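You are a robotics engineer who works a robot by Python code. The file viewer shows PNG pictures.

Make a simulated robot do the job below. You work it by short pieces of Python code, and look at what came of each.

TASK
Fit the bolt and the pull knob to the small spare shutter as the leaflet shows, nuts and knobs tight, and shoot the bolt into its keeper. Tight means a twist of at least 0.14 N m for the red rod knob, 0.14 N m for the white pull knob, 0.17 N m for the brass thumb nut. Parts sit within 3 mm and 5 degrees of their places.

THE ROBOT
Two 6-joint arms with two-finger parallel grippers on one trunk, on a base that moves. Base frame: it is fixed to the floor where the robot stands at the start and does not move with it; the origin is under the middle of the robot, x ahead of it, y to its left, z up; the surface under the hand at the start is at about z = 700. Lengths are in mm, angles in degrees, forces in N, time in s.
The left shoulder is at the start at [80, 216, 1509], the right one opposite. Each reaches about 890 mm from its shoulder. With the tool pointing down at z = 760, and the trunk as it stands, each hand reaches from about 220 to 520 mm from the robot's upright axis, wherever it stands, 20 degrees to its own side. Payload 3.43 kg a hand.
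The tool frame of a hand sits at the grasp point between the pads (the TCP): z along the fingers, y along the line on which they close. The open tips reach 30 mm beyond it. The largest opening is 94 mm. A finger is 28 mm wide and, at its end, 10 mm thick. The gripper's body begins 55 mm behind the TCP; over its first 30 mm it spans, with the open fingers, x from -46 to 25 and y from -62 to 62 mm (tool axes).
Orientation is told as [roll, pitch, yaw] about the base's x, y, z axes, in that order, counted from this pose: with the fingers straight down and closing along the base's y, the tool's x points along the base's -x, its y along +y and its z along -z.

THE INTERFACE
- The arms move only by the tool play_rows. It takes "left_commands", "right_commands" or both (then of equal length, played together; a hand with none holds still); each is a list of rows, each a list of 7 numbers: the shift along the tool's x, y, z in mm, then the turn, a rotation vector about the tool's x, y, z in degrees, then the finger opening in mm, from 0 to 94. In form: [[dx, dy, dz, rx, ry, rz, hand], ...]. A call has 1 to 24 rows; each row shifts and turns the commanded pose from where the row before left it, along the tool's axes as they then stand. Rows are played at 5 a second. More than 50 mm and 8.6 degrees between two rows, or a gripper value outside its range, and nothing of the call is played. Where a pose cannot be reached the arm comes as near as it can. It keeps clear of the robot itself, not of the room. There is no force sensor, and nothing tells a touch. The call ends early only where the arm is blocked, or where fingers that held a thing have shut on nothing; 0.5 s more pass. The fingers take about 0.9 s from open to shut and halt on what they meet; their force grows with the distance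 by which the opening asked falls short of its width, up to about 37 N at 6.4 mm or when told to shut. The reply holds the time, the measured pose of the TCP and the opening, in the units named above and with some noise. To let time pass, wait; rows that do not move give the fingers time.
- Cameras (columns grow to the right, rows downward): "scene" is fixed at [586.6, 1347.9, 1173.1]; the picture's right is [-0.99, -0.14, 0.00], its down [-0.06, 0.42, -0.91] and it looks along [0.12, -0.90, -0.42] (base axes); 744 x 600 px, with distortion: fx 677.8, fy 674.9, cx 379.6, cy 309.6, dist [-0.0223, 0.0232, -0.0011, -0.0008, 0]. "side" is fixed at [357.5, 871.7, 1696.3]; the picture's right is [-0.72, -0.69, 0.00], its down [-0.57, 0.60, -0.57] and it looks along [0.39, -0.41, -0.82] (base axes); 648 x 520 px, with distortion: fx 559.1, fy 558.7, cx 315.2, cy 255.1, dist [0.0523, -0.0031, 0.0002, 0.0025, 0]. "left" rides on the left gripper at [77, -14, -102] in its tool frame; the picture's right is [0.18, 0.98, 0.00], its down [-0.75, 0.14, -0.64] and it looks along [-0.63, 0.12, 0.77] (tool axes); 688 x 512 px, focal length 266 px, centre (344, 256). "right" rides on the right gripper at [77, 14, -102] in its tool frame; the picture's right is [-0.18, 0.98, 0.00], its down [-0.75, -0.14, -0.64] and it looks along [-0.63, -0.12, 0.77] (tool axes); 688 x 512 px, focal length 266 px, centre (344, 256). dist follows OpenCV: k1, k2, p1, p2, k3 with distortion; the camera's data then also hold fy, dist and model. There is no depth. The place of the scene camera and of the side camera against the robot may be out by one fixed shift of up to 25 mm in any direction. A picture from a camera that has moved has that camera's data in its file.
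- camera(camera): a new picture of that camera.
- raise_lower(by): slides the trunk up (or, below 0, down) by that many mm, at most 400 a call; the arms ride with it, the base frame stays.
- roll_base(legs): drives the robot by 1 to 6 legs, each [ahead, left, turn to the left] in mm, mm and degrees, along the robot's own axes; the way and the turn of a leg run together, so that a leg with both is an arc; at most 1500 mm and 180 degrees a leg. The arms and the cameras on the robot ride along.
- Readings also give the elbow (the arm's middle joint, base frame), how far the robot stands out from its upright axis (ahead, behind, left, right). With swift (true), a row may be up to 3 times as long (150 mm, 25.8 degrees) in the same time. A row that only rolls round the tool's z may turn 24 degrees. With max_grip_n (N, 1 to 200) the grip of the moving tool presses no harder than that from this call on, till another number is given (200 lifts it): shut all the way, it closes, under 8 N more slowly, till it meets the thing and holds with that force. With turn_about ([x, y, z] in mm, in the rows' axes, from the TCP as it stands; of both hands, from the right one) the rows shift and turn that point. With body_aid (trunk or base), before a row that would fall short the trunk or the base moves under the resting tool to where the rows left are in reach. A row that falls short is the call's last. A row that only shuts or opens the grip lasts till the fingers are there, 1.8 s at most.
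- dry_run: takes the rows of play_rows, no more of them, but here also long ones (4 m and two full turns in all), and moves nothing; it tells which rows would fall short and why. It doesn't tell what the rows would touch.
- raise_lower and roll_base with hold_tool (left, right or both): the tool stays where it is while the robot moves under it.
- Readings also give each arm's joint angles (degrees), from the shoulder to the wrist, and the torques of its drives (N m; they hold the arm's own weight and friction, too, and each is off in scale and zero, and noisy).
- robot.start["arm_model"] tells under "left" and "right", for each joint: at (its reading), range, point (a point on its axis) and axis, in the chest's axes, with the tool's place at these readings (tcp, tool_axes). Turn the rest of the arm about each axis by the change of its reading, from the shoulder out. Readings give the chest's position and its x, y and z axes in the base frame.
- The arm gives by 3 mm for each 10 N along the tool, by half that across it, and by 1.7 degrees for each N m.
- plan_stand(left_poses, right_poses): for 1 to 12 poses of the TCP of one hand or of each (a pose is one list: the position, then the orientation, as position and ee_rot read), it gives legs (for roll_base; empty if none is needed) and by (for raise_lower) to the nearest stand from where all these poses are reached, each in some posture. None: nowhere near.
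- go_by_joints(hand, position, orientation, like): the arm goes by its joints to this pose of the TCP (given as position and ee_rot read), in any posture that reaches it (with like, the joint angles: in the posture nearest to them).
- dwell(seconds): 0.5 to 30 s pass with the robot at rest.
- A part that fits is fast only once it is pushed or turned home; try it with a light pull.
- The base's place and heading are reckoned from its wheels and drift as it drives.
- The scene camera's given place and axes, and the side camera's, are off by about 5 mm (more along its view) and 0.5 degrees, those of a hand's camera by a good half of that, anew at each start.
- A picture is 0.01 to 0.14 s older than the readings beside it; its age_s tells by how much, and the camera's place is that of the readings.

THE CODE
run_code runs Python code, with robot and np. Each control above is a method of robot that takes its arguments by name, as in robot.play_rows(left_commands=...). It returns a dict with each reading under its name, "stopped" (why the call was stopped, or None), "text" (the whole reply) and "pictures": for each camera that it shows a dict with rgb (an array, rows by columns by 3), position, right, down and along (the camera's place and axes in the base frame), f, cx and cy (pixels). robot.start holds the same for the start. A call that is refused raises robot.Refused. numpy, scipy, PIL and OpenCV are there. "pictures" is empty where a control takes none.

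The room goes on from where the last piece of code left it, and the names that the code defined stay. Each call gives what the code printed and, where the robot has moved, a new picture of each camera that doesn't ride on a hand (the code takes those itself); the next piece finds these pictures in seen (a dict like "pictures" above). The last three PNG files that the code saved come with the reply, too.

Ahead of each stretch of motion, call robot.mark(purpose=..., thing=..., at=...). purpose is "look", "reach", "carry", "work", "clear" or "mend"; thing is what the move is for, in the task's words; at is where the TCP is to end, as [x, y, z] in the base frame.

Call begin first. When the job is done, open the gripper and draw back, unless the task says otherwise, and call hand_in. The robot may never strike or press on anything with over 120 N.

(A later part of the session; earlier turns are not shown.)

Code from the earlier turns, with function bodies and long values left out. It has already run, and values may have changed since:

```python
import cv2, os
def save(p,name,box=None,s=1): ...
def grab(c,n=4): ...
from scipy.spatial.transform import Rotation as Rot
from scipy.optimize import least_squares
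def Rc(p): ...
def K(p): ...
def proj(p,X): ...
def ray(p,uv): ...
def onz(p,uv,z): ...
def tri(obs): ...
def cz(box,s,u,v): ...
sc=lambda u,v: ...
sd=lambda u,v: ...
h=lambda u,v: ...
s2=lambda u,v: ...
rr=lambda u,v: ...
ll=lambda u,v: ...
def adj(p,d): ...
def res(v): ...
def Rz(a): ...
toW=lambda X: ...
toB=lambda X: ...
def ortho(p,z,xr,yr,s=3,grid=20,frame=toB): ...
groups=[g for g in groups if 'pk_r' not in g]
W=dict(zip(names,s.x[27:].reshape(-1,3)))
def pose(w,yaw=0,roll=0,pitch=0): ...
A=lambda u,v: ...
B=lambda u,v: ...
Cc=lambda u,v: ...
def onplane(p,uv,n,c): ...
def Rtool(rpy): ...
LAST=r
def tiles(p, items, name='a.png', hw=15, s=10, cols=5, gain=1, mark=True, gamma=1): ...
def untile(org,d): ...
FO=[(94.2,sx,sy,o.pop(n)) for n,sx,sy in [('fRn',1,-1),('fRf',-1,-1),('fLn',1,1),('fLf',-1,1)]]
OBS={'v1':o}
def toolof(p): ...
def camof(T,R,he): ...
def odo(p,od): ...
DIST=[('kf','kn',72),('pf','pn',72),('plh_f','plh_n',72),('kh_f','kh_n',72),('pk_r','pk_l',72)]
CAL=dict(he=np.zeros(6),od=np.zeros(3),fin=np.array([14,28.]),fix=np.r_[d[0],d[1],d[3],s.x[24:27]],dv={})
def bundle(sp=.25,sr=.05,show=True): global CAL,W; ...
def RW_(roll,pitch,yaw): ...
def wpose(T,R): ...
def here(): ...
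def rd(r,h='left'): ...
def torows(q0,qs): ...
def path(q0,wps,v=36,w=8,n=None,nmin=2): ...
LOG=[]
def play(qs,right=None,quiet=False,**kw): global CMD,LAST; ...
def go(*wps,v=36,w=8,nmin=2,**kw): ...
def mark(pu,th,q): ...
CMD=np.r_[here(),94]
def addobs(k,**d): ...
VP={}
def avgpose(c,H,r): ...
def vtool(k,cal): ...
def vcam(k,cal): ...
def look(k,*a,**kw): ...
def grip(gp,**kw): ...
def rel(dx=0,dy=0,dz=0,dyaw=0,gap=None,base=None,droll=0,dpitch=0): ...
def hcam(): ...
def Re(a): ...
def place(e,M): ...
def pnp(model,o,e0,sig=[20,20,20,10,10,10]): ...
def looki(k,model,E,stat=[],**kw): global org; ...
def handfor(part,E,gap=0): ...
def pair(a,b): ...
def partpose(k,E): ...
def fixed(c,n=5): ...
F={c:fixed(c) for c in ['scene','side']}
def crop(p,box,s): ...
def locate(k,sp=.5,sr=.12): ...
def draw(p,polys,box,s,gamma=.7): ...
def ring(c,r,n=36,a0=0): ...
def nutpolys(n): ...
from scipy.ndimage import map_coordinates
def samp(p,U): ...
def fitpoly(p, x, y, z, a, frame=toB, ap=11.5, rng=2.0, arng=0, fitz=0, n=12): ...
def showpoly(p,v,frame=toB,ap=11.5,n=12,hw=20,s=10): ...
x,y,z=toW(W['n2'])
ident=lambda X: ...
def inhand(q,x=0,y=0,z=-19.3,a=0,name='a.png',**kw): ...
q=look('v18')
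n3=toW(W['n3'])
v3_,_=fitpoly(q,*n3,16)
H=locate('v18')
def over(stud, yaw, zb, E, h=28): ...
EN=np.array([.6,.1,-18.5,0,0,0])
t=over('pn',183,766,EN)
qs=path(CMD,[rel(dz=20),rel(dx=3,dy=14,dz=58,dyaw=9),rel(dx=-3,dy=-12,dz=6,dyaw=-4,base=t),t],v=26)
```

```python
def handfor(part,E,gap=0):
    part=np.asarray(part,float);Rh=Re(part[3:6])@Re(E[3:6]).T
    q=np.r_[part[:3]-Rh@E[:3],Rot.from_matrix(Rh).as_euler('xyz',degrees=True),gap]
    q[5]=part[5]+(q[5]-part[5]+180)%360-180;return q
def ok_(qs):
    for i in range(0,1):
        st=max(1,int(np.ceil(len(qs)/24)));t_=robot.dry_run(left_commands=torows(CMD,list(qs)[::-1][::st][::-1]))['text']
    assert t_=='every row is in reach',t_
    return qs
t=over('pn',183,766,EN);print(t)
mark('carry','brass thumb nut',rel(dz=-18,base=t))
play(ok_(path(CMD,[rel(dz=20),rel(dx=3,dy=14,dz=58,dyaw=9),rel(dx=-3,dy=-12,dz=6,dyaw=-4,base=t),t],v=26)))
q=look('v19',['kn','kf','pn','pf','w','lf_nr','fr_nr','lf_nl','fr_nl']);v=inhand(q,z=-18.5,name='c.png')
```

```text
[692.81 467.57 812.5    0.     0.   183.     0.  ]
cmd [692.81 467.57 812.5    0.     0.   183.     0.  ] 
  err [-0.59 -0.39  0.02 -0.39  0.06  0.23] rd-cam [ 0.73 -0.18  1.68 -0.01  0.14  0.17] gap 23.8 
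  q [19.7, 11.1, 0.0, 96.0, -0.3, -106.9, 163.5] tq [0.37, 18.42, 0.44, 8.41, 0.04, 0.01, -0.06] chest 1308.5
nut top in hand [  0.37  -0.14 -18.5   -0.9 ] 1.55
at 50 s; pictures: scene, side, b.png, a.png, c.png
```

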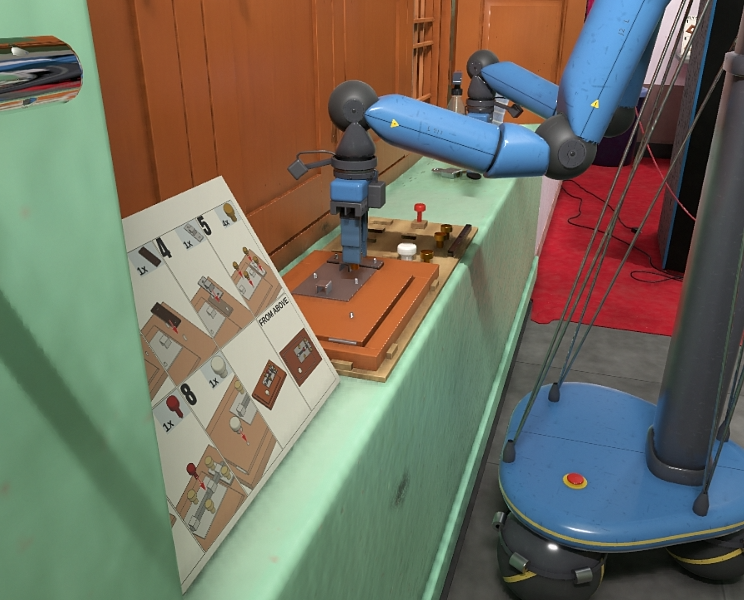

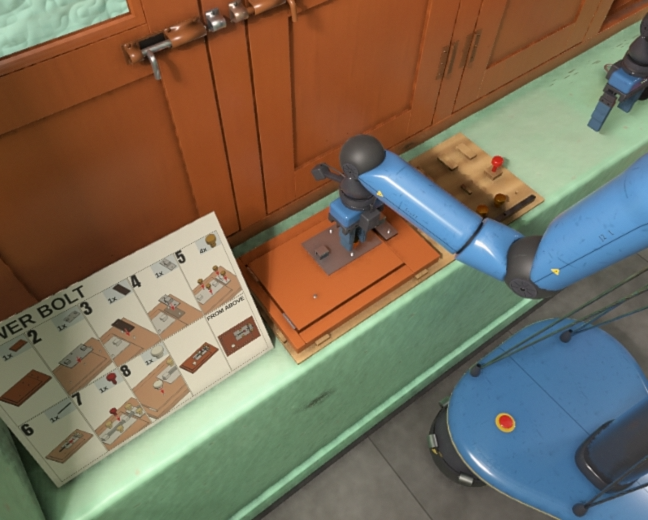

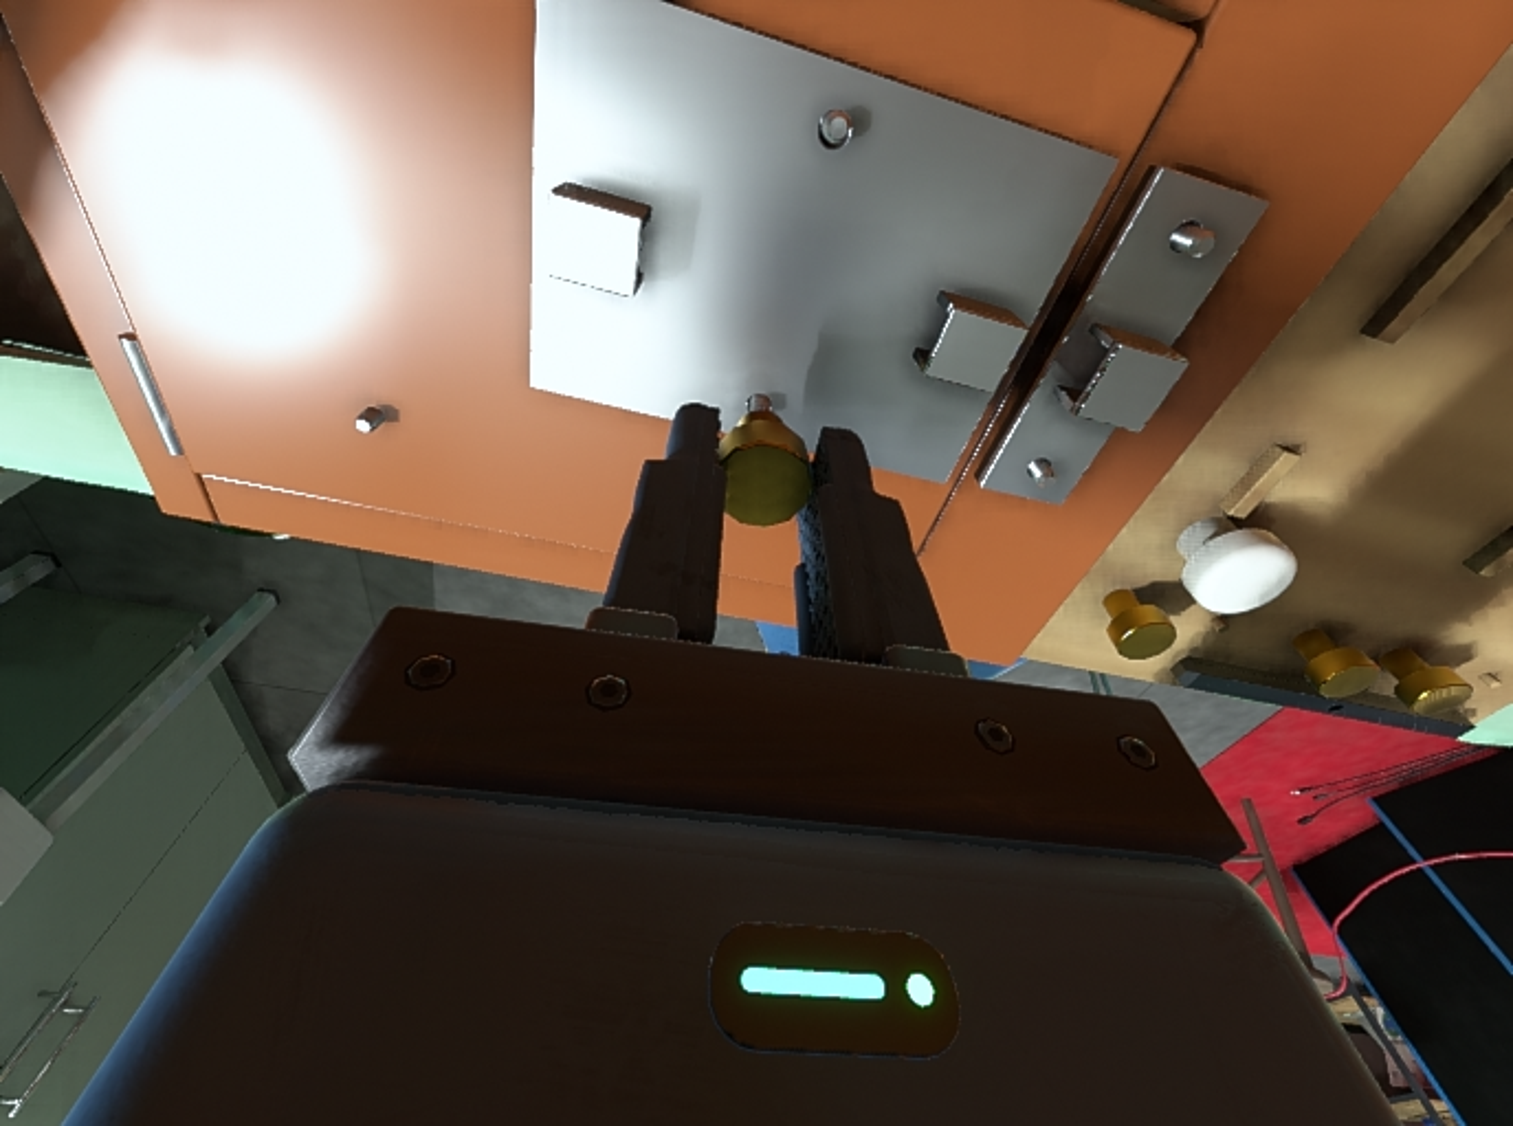

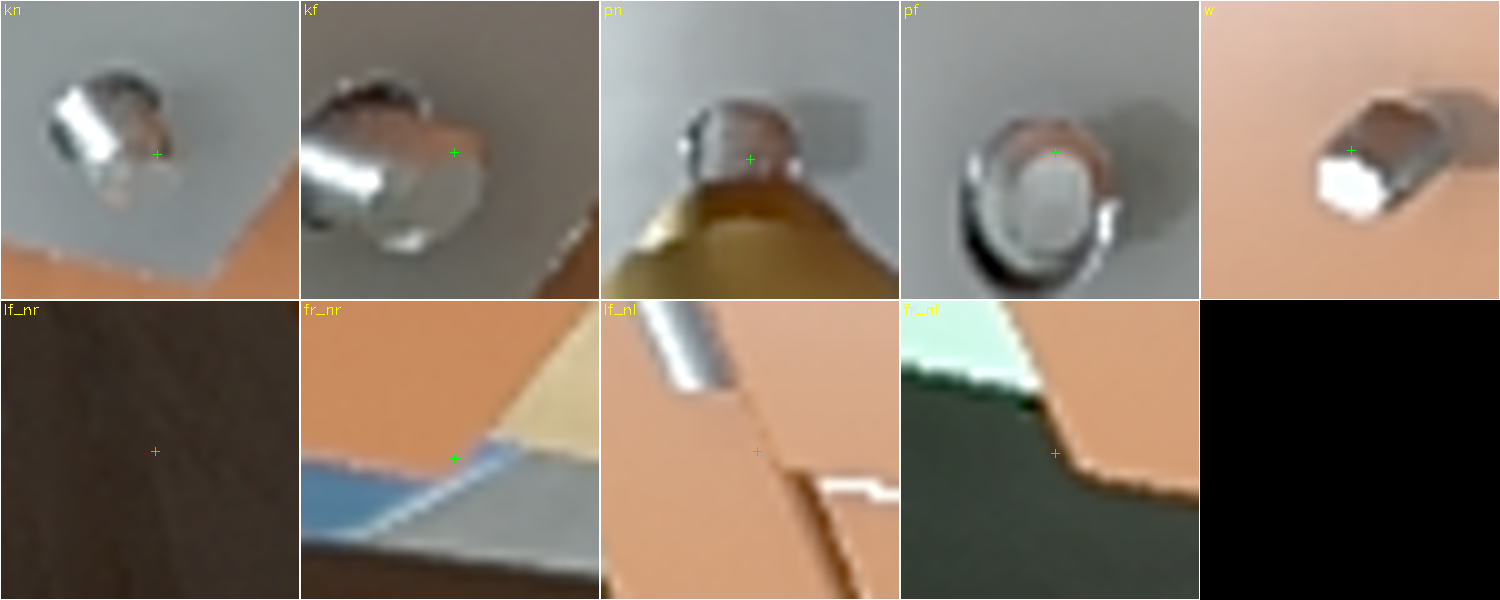

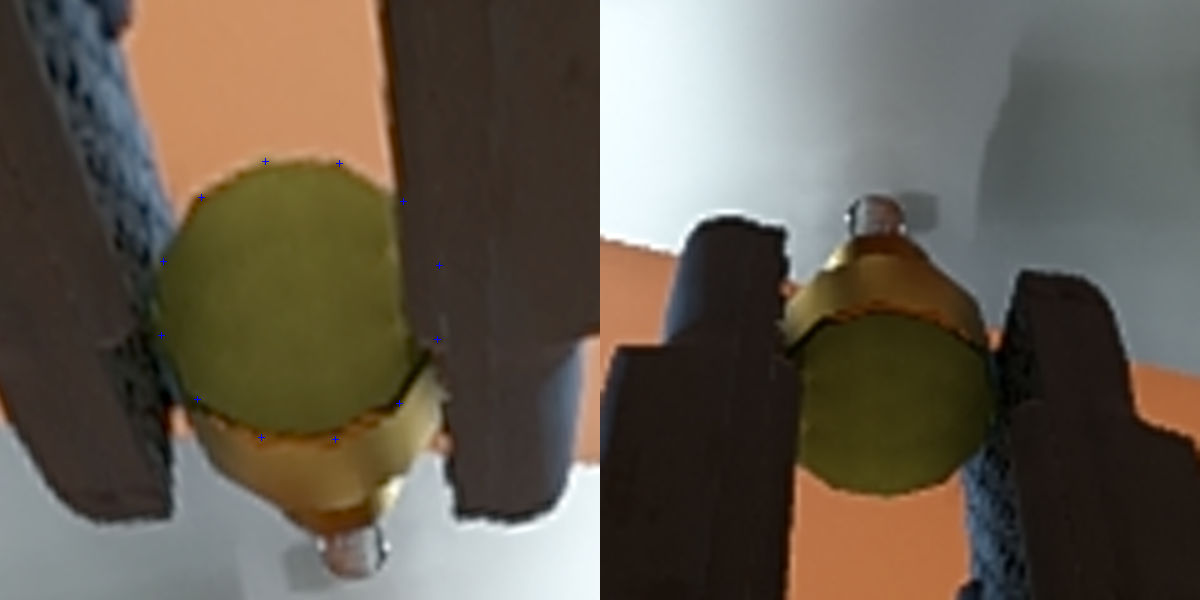

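```python
addobs('v19',kn=(142,186),kf=(431,205),pf=(1054,203),w=(1352,187),fr_nr=(445,482),fr_nl=(1076,476),lf_nl=(775,468))
CAL['fin']=np.r_[CAL['fin'][:2],0,0.4]
def bundle(sp=.5,sr=.1,show=True,verbose=False):
    global CAL,W
    ns=sorted({n for k in OBS for n in OBS[k]});hv=[k for k in OBS if k not in('scene','side','right')]
    def un(v):
        cal=dict(he=v[:6],od=v[6:9],fin=v[9:13],fix=v[13:34],dv={k:v[34+6*i:40+6*i] for i,k in enumerate(hv)})
        return cal,dict(zip(ns,v[34+6*len(hv):].reshape(-1,3)))
    def f(v,pr=False):
        cal,X=un(v);r=[]
        for k in OBS:
            e=proj(vcam(k,cal),[X[n] for n in OBS[k]])-np.array(list(OBS[k].values()));r+=list(e.ravel()/.4)
            if pr and k in hv and (verbose or k==hv[-1]): print(k,'rms %.2f'%e.std(),'dv',cal['dv'][k],{n:x.round(1) for n,x in zip(OBS[k],e) if np.abs(x).max()>1})
        q=camof(np.zeros(3),np.eye(3),cal['he']);fn=cal['fin']
        e=proj(q,[[sx*fn[0]+fn[2],sy*(g/2+fn[3]),fn[1]] for g,sx,sy,uv in FO])-np.array([o[3] for o in FO]);r+=list(e.ravel()/.5)
        r+=list((cal['he']-[0,0,-1,0,0,0])/[3,3,.3,.35,.35,.35])+list(cal['od']/[4,4,.5])+list((fn-[14,29,0,.3])/[1,2,1.5,.3])
        r+=list(cal['fix']/([4]*3+[.4]*3+[4]*3+[.4]*3+[3]*3+[.35]*3+[12]*3))
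        for k in hv: r+=list(cal['dv'][k]/([sp]*3+[sr]*3))
        for g in groups:
            z=np.array([X[n][2] for n in g if n in X]);r+=list((z-z.mean())/.1)
        for a,b,L in DIST: r.append((np.linalg.norm(X[a]-X[b])-L)/.2)
        return np.array(r)
    v0=np.concatenate([CAL['he'],CAL['od'],CAL['fin'],CAL['fix']]+[CAL['dv'].get(k,np.zeros(6)) for k in hv]+[W[n] for n in ns])
    s=least_squares(f,v0,loss='soft_l1',f_scale=2,x_scale='jac',max_nfev=8);CAL,X=un(s.x);W.update(X);f(s.x,True)
    sg=np.sqrt(np.diag(np.linalg.pinv(s.jac.T@s.jac)))
    print('cost',s.cost,len(s.fun),'he',CAL['he'],'+-',sg[:6],'od',CAL['od'],'fin',CAL['fin'])
    for n in (ns if show is True else show): print(n,toW(W[n]),end='; ')
    print()
bundle(show=['kn','kf','pn','pf','w','n1','n2','n3','n4','rodh','white','red'],verbose=True)
for k in VP: 
    if k in OBS: e=wpose(*vtool(k,CAL))-VP[k][1][:6];e[5]=(e[5]+180)%360-180;print(k,VP[k][1][5].round(),e)
q=vcam('v19',CAL);v=inhand(q,z=-18.5,name=None)
p=hcam();p['rgb']=q['rgb']
save(draw(p,[ring([v[0],v[1],v[2]-dz],r,n,15+v[3]) for dz,r,n in [(0,12.3,12),(12,12.4,12),(28,7,36)]],(310,165,390,250),12),'a.png')
F['scene']=fixed('scene');pp=partpose('v19',np.r_[v[:3],0,0,0]);print(pp)
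save(draw(F['scene'],[toB(ring(pp[:3]-[0,0,28],7)),toB(ring(toW(W['pn']),2.5))],(325,235,385,295),16),'b.png')
```

```text
v1 rms 0.37 dv [ 0.02 -0.25  0.23  0.02  0.04  0.08] {'gr_fl': array([-1.5,  0.1])}
left rms 0.32 dv [ 0.01  0.03  0.05  0.08 -0.01 -0.07] {}
v2 rms 0.22 dv [-0.18  0.34 -0.08 -0.   -0.04 -0.15] {}
v3 rms 0.23 dv [ 0.14 -0.65  0.19  0.08 -0.04 -0.01] {}
v5 rms 0.32 dv [-0.14  0.18  0.34  0.07 -0.02 -0.04] {}
v6 rms 0.15 dv [ 0.1  -0.09 -0.47  0.06  0.02  0.07] {}
v7 rms 0.27 dv [ 0.56  0.16  0.28 -0.01  0.   -0.02] {}
v8 rms 0.42 dv [ 0.25  0.49  0.16  0.02  0.08 -0.23] {}
v9 rms 0.25 dv [ 0.1   0.15  0.09  0.03 -0.01 -0.  ] {}
v10 rms 0.12 dv [ 0.25  0.08  0.08 -0.   -0.02  0.07] {}
v11 rms 0.23 dv [-0.08 -0.23  0.28 -0.07  0.02 -0.04] {}
v12 rms 0.15 dv [-0.1  -0.3   0.06 -0.01  0.01  0.02] {}
v13 rms 0.19 dv [ 0.54 -0.21  0.44 -0.02 -0.04  0.03] {}
v14 rms 0.10 dv [-0.56  0.31 -0.09 -0.   -0.01  0.03] {}
v15 rms 0.08 dv [-0.21  0.42 -0.11 -0.    0.    0.03] {}
v16 rms 0.16 dv [-0.17  0.17 -0.27 -0.02 -0.01  0.07] {}
v17 rms 0.06 dv [-0.19 -0.62 -0.16 -0.02  0.01 -0.02] {}
v18 rms 0.16 dv [ 0.59  0.06 -0.21 -0.02  0.04 -0.07] {}
v19 rms 0.24 dv [ 1.15 -0.1  -0.35  0.02 -0.05  0.11] {}
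cost 153.85226503405812 694 he [-1.87 -0.82 -1.24  0.1   0.18  0.04] +- [0.31 0.2  0.33 0.06 0.07 0.07] od [ 2.71 -1.54 -0.24] fin [13.76 29.19 -0.26  0.66]
kn [691.31 369.43 749.47]; kf [763.22 369.3  749.45]; pn [691.74 467.4  749.17]; pf [763.77 467.14 749.1 ]; w [656.38 587.35 746.3 ]; n1 [621.92 272.77 736.37]; n2 [621.72 218.07 736.37]; n3 [621.73 163.08 736.38]; n4 [621.71 108.21 736.38]; rodh [588.45 122.91 722.12]; white [663.38 260.61 738.93]; red [694.33  48.64 757.8 ]; 
v2 10.0 [-0.63 -0.39  0.34  0.08  0.04 -0.02]
v3 10.0 [-0.14 -0.36  0.94  0.24 -0.14 -0.17]
v1 -0.0 [-0.02  0.04  1.19  0.07  0.03  0.02]
v5 10.0 [-0.52 -0.31  0.59  0.47 -0.16 -0.2 ]
v6 -0.0 [ 0.17  0.44 -0.42  0.22 -0.01  0.14]
v7 -1.0 [ 0.2   0.53  1.99  0.2  -0.26 -0.05]
v8 -87.0 [-0.08  0.21  0.83 -0.03  0.23 -0.28]
v9 -24.0 [-0.24  0.17  0.09  0.2  -0.11  0.17]
v10 -23.0 [-0.27 -0.32  0.86  0.05 -0.01  0.11]
v11 -0.0 [-0.01 -0.    0.13  0.07  0.06  0.09]
v12 -0.0 [ 0.17 -0.43  1.73  0.18  0.03 -0.09]
v13 5.0 [ 0.39  0.18  0.41  0.04 -0.09  0.05]
v14 5.0 [-0.59 -0.43 -0.17  0.   -0.01  0.  ]
v15 -0.0 [ 0.07  0.25 -0.13 -0.17  0.05  0.13]
v16 -0.0 [ 0.27  0.27  1.06 -0.16  0.08  0.25]
v17 75.0 [-0.11 -0.27 -0.3   0.01 -0.17 -0.12]
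v18 76.0 [ 0.63 -0.33 -0.18 -0.03 -0.06 -0.22]
v19 183.0 [ 1.   -0.22  0.23 -0.29  0.14  0.32]
nut top in hand [ -0.07   0.44 -18.5   -1.24] 1.52
[ 693.95  467.01  794.22   -0.29    0.14 -176.68]
at 50 s; pictures: a.png, b.png
```

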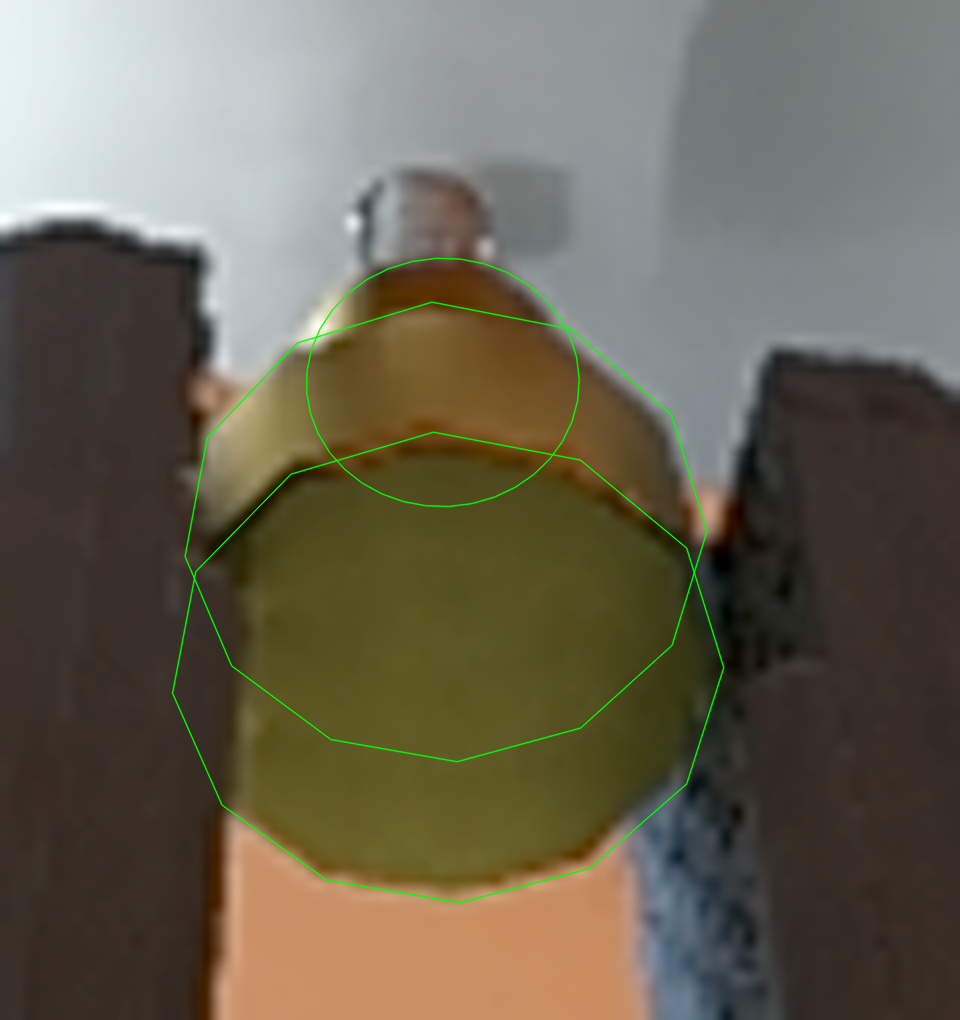

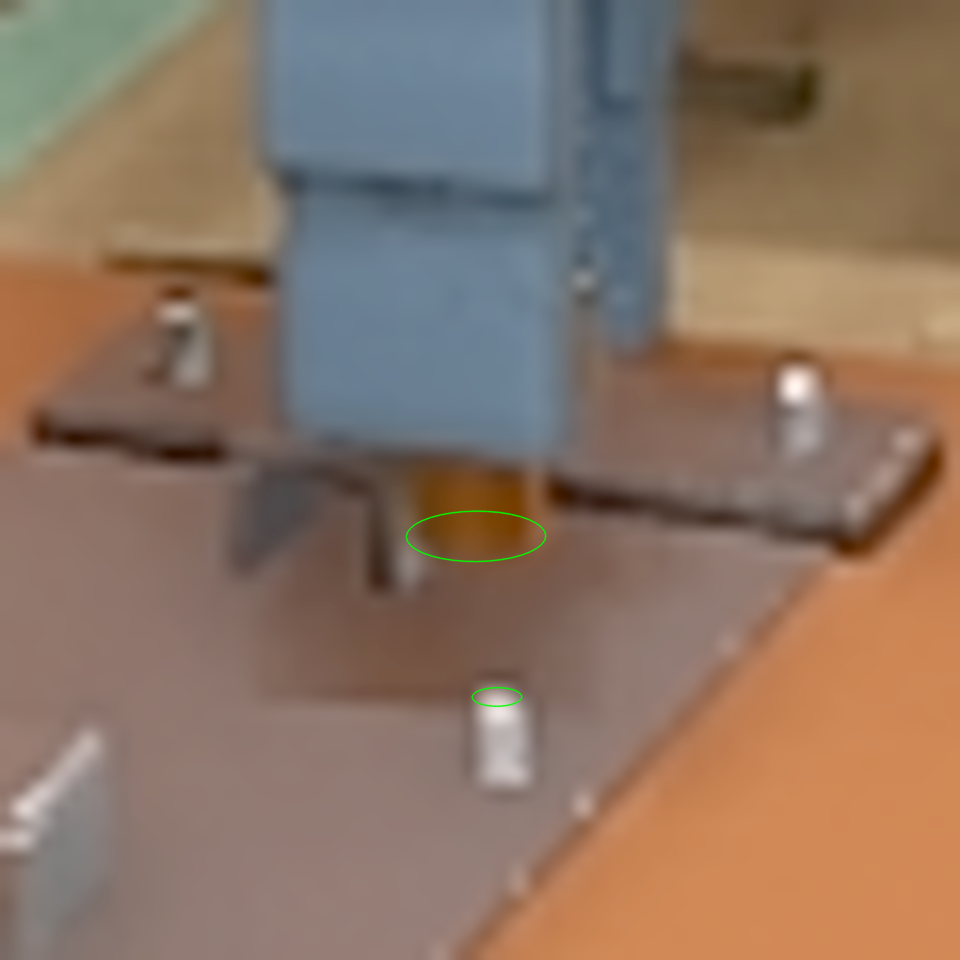

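```python
def wref(H):
    global WR
    WR=dict(H=np.array(H[:3]),X=toB(np.array(H[:3])+[0,0,205]),P={c:fixed(c,4) for c in ['scene','side']})
def wtrack(guess=None):
    # where the TCP is, from the shift of the wrist ball in the two fixed cameras
    g=(CMD[:3] if guess is None else guess)-WR['H'];A_=[];b_=[]
    for c,rad in [('scene',27),('side',23)]:
        p=WR['P'][c];cur=grab(c,3)['rgb'];u0=proj(p,WR['X']);u1=proj(p,WR['X']+toB(g))
        yy,xx=np.mgrid[-rad:rad+1,-rad:rad+1];m=xx**2+yy**2<=rad**2;G=np.c_[xx[m],yy[m]]+np.round(u0)
        f=lambda im:cv2.GaussianBlur(im.astype(np.float32),(0,0),.8)
        I0,I1=f(p['rgb']),f(cur)
        sm=lambda I,U:np.stack([map_coordinates(I[...,i],[U[:,1],U[:,0]],order=1) for i in range(3)],-1).astype(float)
        T0=sm(I0,G)
        def r(d):
            t=sm(I1,G+d);return (t*(T0.mean(0)/t.mean(0))-T0).ravel()/4
        def J(d): return np.stack([(r(d+e)-r(d-e))/.6 for e in np.eye(2)*.3],1)
        d=least_squares(r,u1-u0,jac=J,loss='soft_l1').x
        A_.append(np.stack([proj(p,WR['X']+toB(g+e))-u1 for e in np.eye(3)],1));b_.append(d-(u1-u0))
    e=np.linalg.lstsq(np.vstack(A_),np.concatenate(b_),rcond=None)[0]
    return WR['H']+g+e
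def state(tag=''):
    T=wtrack();H=avgpose(*LOG[-1]);yw=(H[5]-CMD[5])*1.5
    print(tag,'yaw %.0f z %.2f cmdz %.2f'%(CMD[5],T[2],CMD[2]),'xy-cmd',(T-CMD[:3])[:2],'rd dz %.1f'%((H[2]-CMD[2])*1.5),'lag %.2f'%yw,'t7',LAST['left_joint torques'][6],'t2,t4',LAST['left_joint torques'][1:4:2],'gap',LAST['left_finger_gap'])
    return T,yw,LAST['left_joint torques'][6]
wref(wpose(*vtool('v19',CAL)));state('ref')
a=rel(dx=-2.0,dy=.1,dz=-9)
mark('carry','brass thumb nut',[a[0],a[1],793])
play([rel(dx=-1.2,dz=-3),a]+[rel(dz=-z,base=a) for z in (4,6.5,8,9.5,10.8)])
state('down')
q=look('v20',['kn','kf','pf','w','fr_nr']);v=inhand(q,z=-18.5,name='c.png')
```

```text
ref yaw 183 z 812.73 cmdz 812.50 xy-cmd [ 1.   -0.21] rd dz 0.9 lag 0.31 t7 -0.06 t2,t4 [18.42, 8.41] gap 23.8
cmd [690.81 467.67 792.7    0.     0.   183.     0.  ] 
  err [-0.78 -0.19 -1.05 -0.14  0.16  0.04] rd-cam [-0.34 -0.46  2.15 -0.06 -0.16  0.16] gap 23.8 
  q [19.8, 10.4, 0.0, 93.4, -0.1, -103.7, 163.3] tq [-0.42, 16.56, 0.36, 8.81, 0.05, 0.08, -0.03] chest 1308.5
down yaw 183 z 794.34 cmdz 792.70 xy-cmd [1.64 0.  ] rd dz 0.0 lag 0.12 t7 -0.03 t2,t4 [16.56, 8.81] gap 23.8
nut top in hand [ -0.15  -0.18 -18.5   -2.16] 1.54
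at 51 s; pictures: scene, side, b.png, a.png, c.png
```

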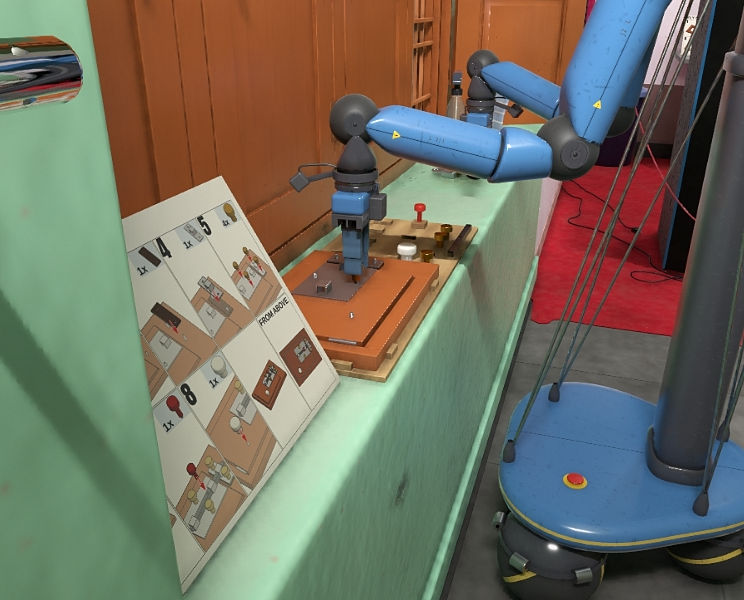

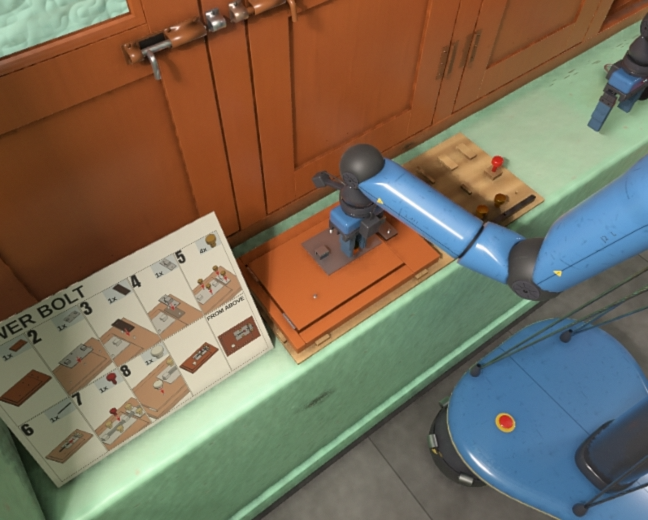

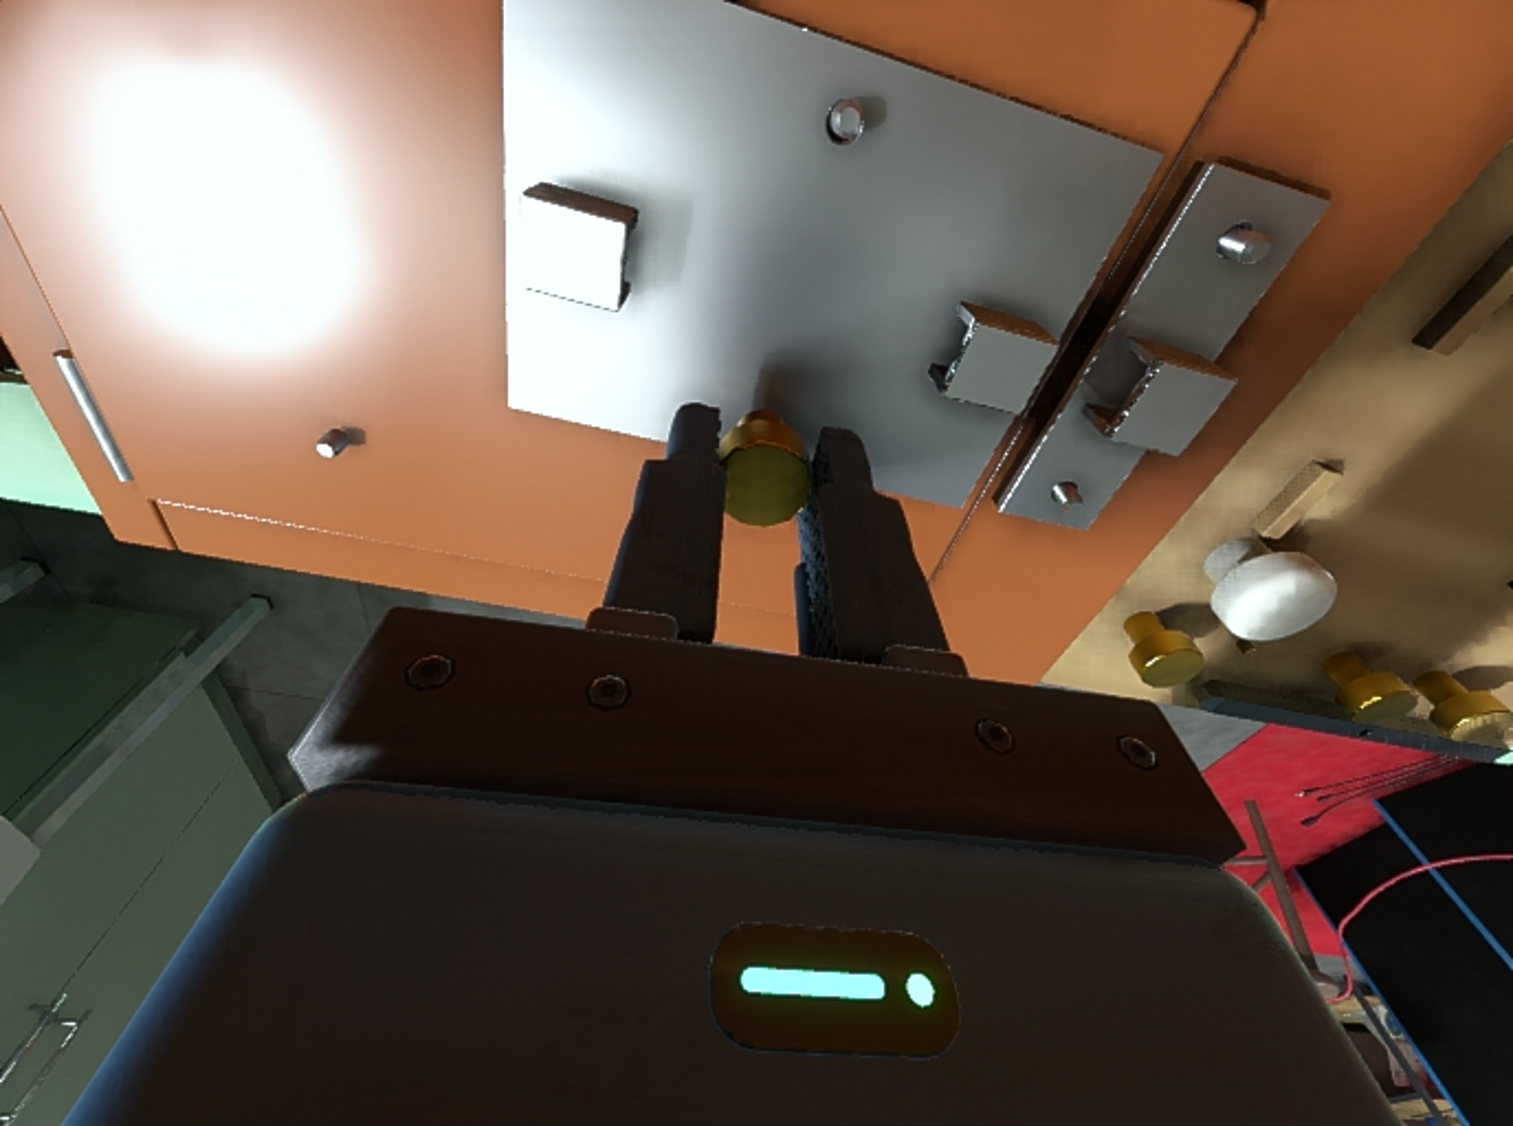

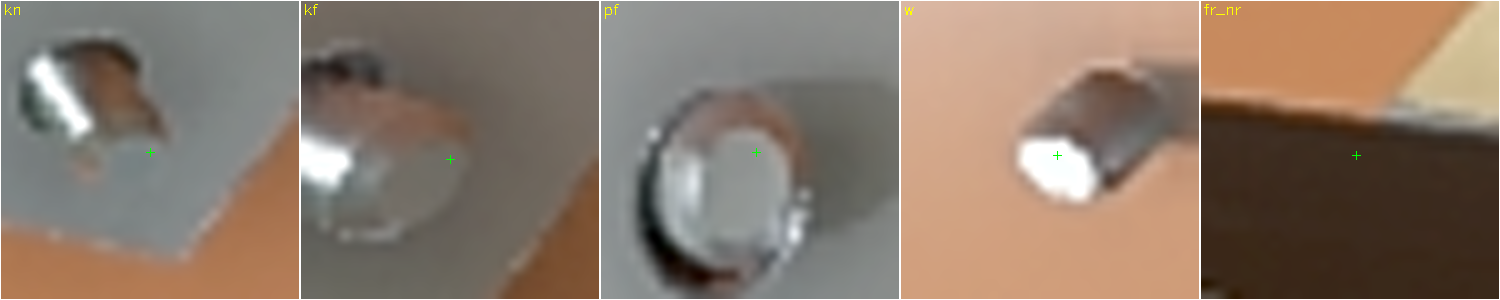

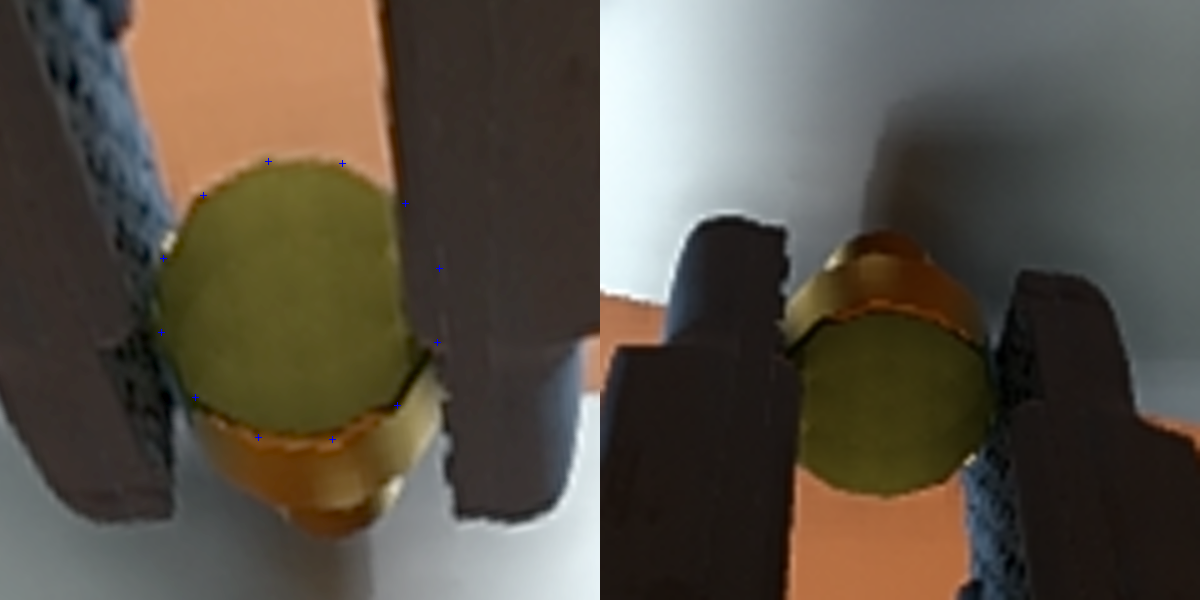

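```python
addobs('v20',kn=(130,164),kf=(412,186),pf=(744,186),w=(1056,169))
H=locate('v20',sp=.8);EN=np.array([-.1,.1,-18.5,0,0,0]);pp=partpose('v20',EN);print(pp,'bottom',pp[2]-28,toW(W['pn']))
F['scene']=fixed('scene');save(draw(F['scene'],[toB(ring(pp[:3]-[0,0,28],7))],(325,245,385,305),14),'b.png')
```

```text
v20 pose-cmd [   0.62   -0.47    0.44    0.      0.11 -359.84] res px [ 0.  -0.1  0.3  0.1 -0.3  0.   0.1 -0.1]
[ 691.57  467.1   774.64    0.      0.11 -176.84] bottom 746.6449953532457 [691.74 467.4  749.17]
at 51 s; pictures: b.png
```

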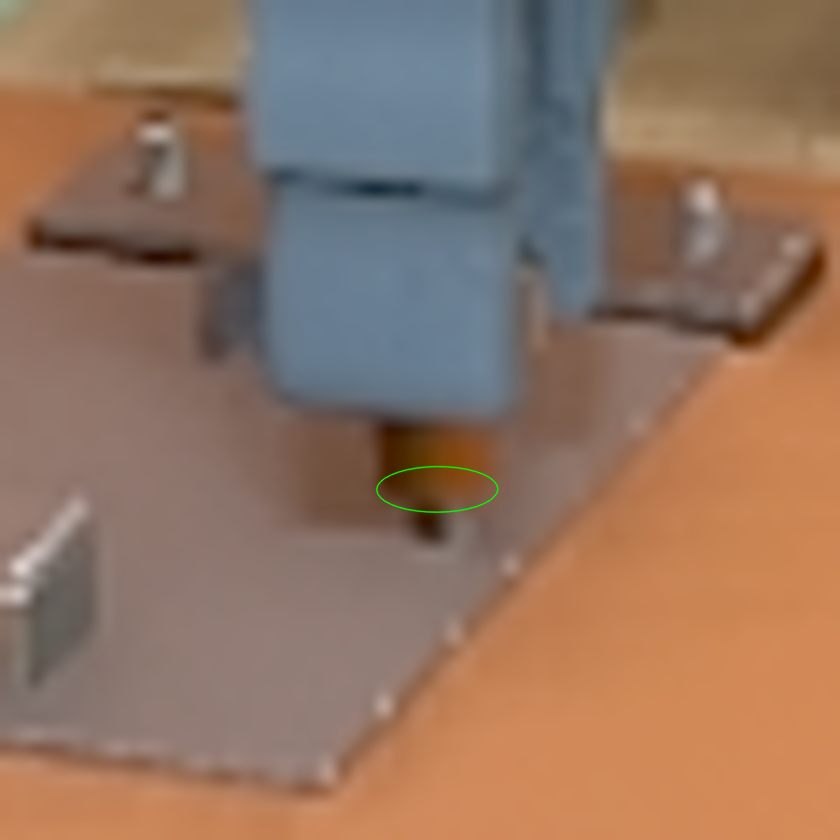

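```python
wref(H)
play([rel(dz=-1.3),rel(dz=-2.6)])
state('down')
q=look('v21',['kn','kf','pf','w'],full=False);v=inhand(q,z=-18.5,name='c.png')
```

```text
cmd [690.81 467.67 790.1    0.     0.   183.     0.  ] 
  err [-1.11 -0.38  0.85 -0.1   0.02 -0.04] rd-cam [ 0.99  1.02  1.85 -0.   -0.02  0.24] gap 23.8 
  q [19.9, 10.5, 0.0, 93.1, -0.1, -103.5, 163.3] tq [-0.36, 15.66, 0.5, 6.97, 0.1, 0.22, -0.07] chest 1308.6
down yaw 183 z 791.55 cmdz 790.10 xy-cmd [ 0.65 -0.43] rd dz 1.8 lag 0.08 t7 -0.07 t2,t4 [15.66, 6.97] gap 23.8
nut top in hand [ -0.34  -0.37 -18.5    0.15] 1.5
at 52 s; pictures: scene, side, a.png, c.png
```

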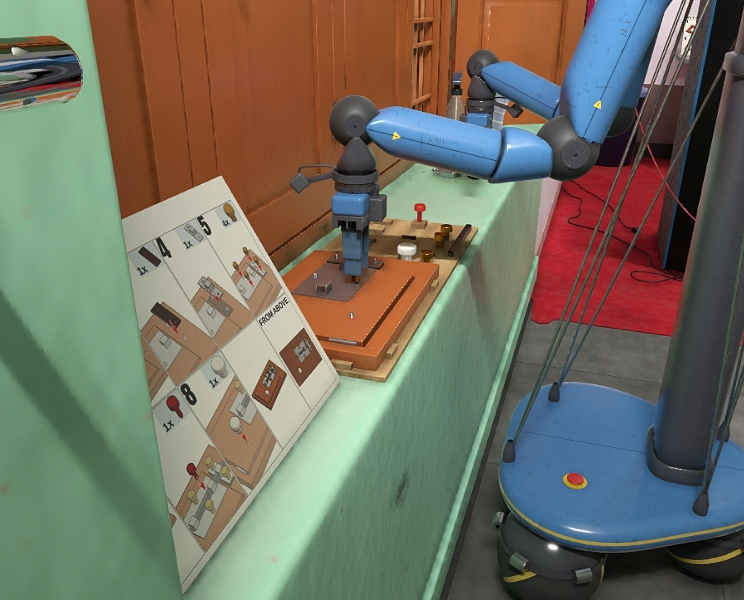

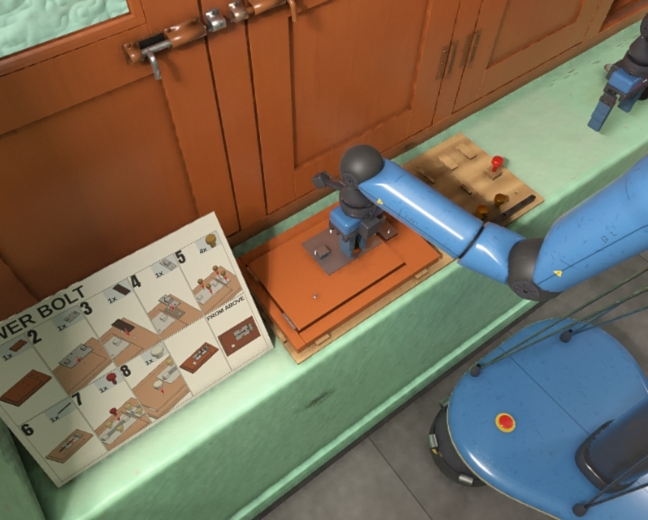

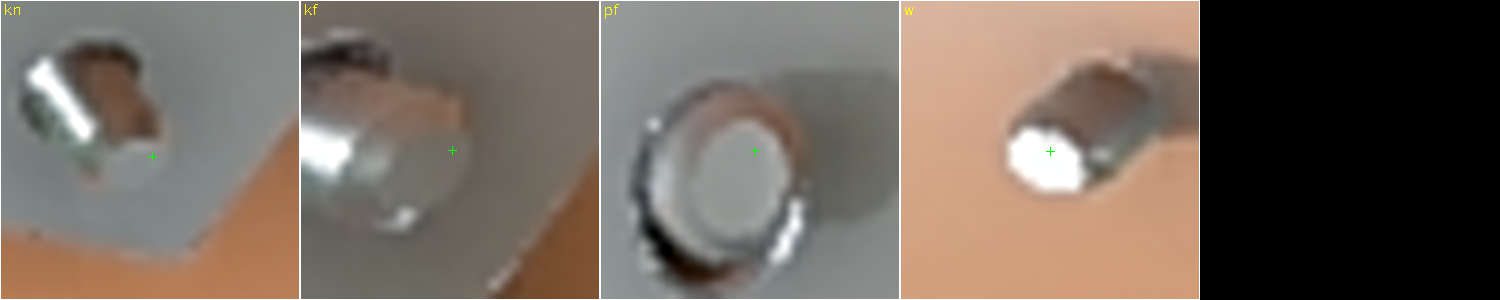

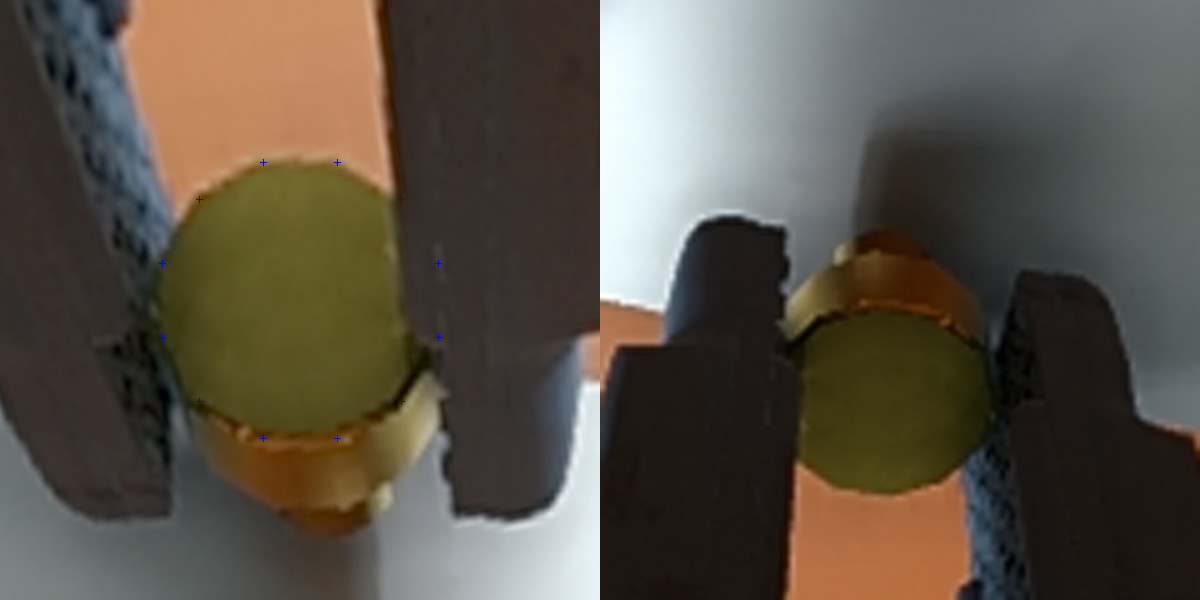

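```python
addobs('v21',kn=(133,166),kf=(421,177),pf=(742,177),w=(1046,160))
H=locate('v21',sp=.8);print(H)
def spin(deg,step=20,gap=None,pre=[],**kw):
    # pure roll about the tool's z (the tool is upright); deg<0 is clockwise from above
    global CMD,LAST
    n=int(np.ceil(abs(deg)/step))
    if n>3: n+=1;wt=np.ones(n);wt[0]=wt[-1]=.5
    else: wt=np.ones(n)
    rows=torows(CMD,pre) if len(pre) else []
    c=np.array(pre[-1] if len(pre) else CMD,float)
    g=c[6] if gap is None else gap
    rows+=[[0,0,0,0,0,float(-deg*w_/wt.sum()),float(g)] for w_ in wt]
    LAST=r=robot.play_rows(left_commands=rows,**kw);c[5]+=deg;c[6]=g;CMD=c
    if r['stopped']: print(r['text']);raise RuntimeError('stopped')
    LOG.append((CMD.copy(),here(),r))
mark('work','brass thumb nut',rel(dz=-3))
for i in range(2):
    spin(-90,18);T,lag,t7=state('turn')
    if abs(t7)>.2: break
q=look('v22',['kn','kf','pf','w']);v=inhand(q,z=-18.5,name='c.png')
```

```text
v21 pose-cmd [   0.62   -0.27    1.48   -0.01    0.03 -359.82] res px [ 0.   0.1  0.1 -0.2 -0.1  0.1  0.1 -0.1]
[ 691.43  467.4   791.58   -0.01    0.03 -176.82]
turn yaw 93 z 791.23 cmdz 790.10 xy-cmd [0.7  0.46] rd dz 1.8 lag 0.28 t7 -0.08 t2,t4 [13.18, 7.21] gap 23.8
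turn yaw 3 z 790.98 cmdz 790.10 xy-cmd [1.9  0.06] rd dz 0.6 lag 0.10 t7 -0.06 t2,t4 [13.94, 7.6] gap 23.8
nut top in hand [ -0.72   0.05 -18.5   -0.14] 1.81
at 55 s; pictures: scene, side, b.png, a.png, c.png
```

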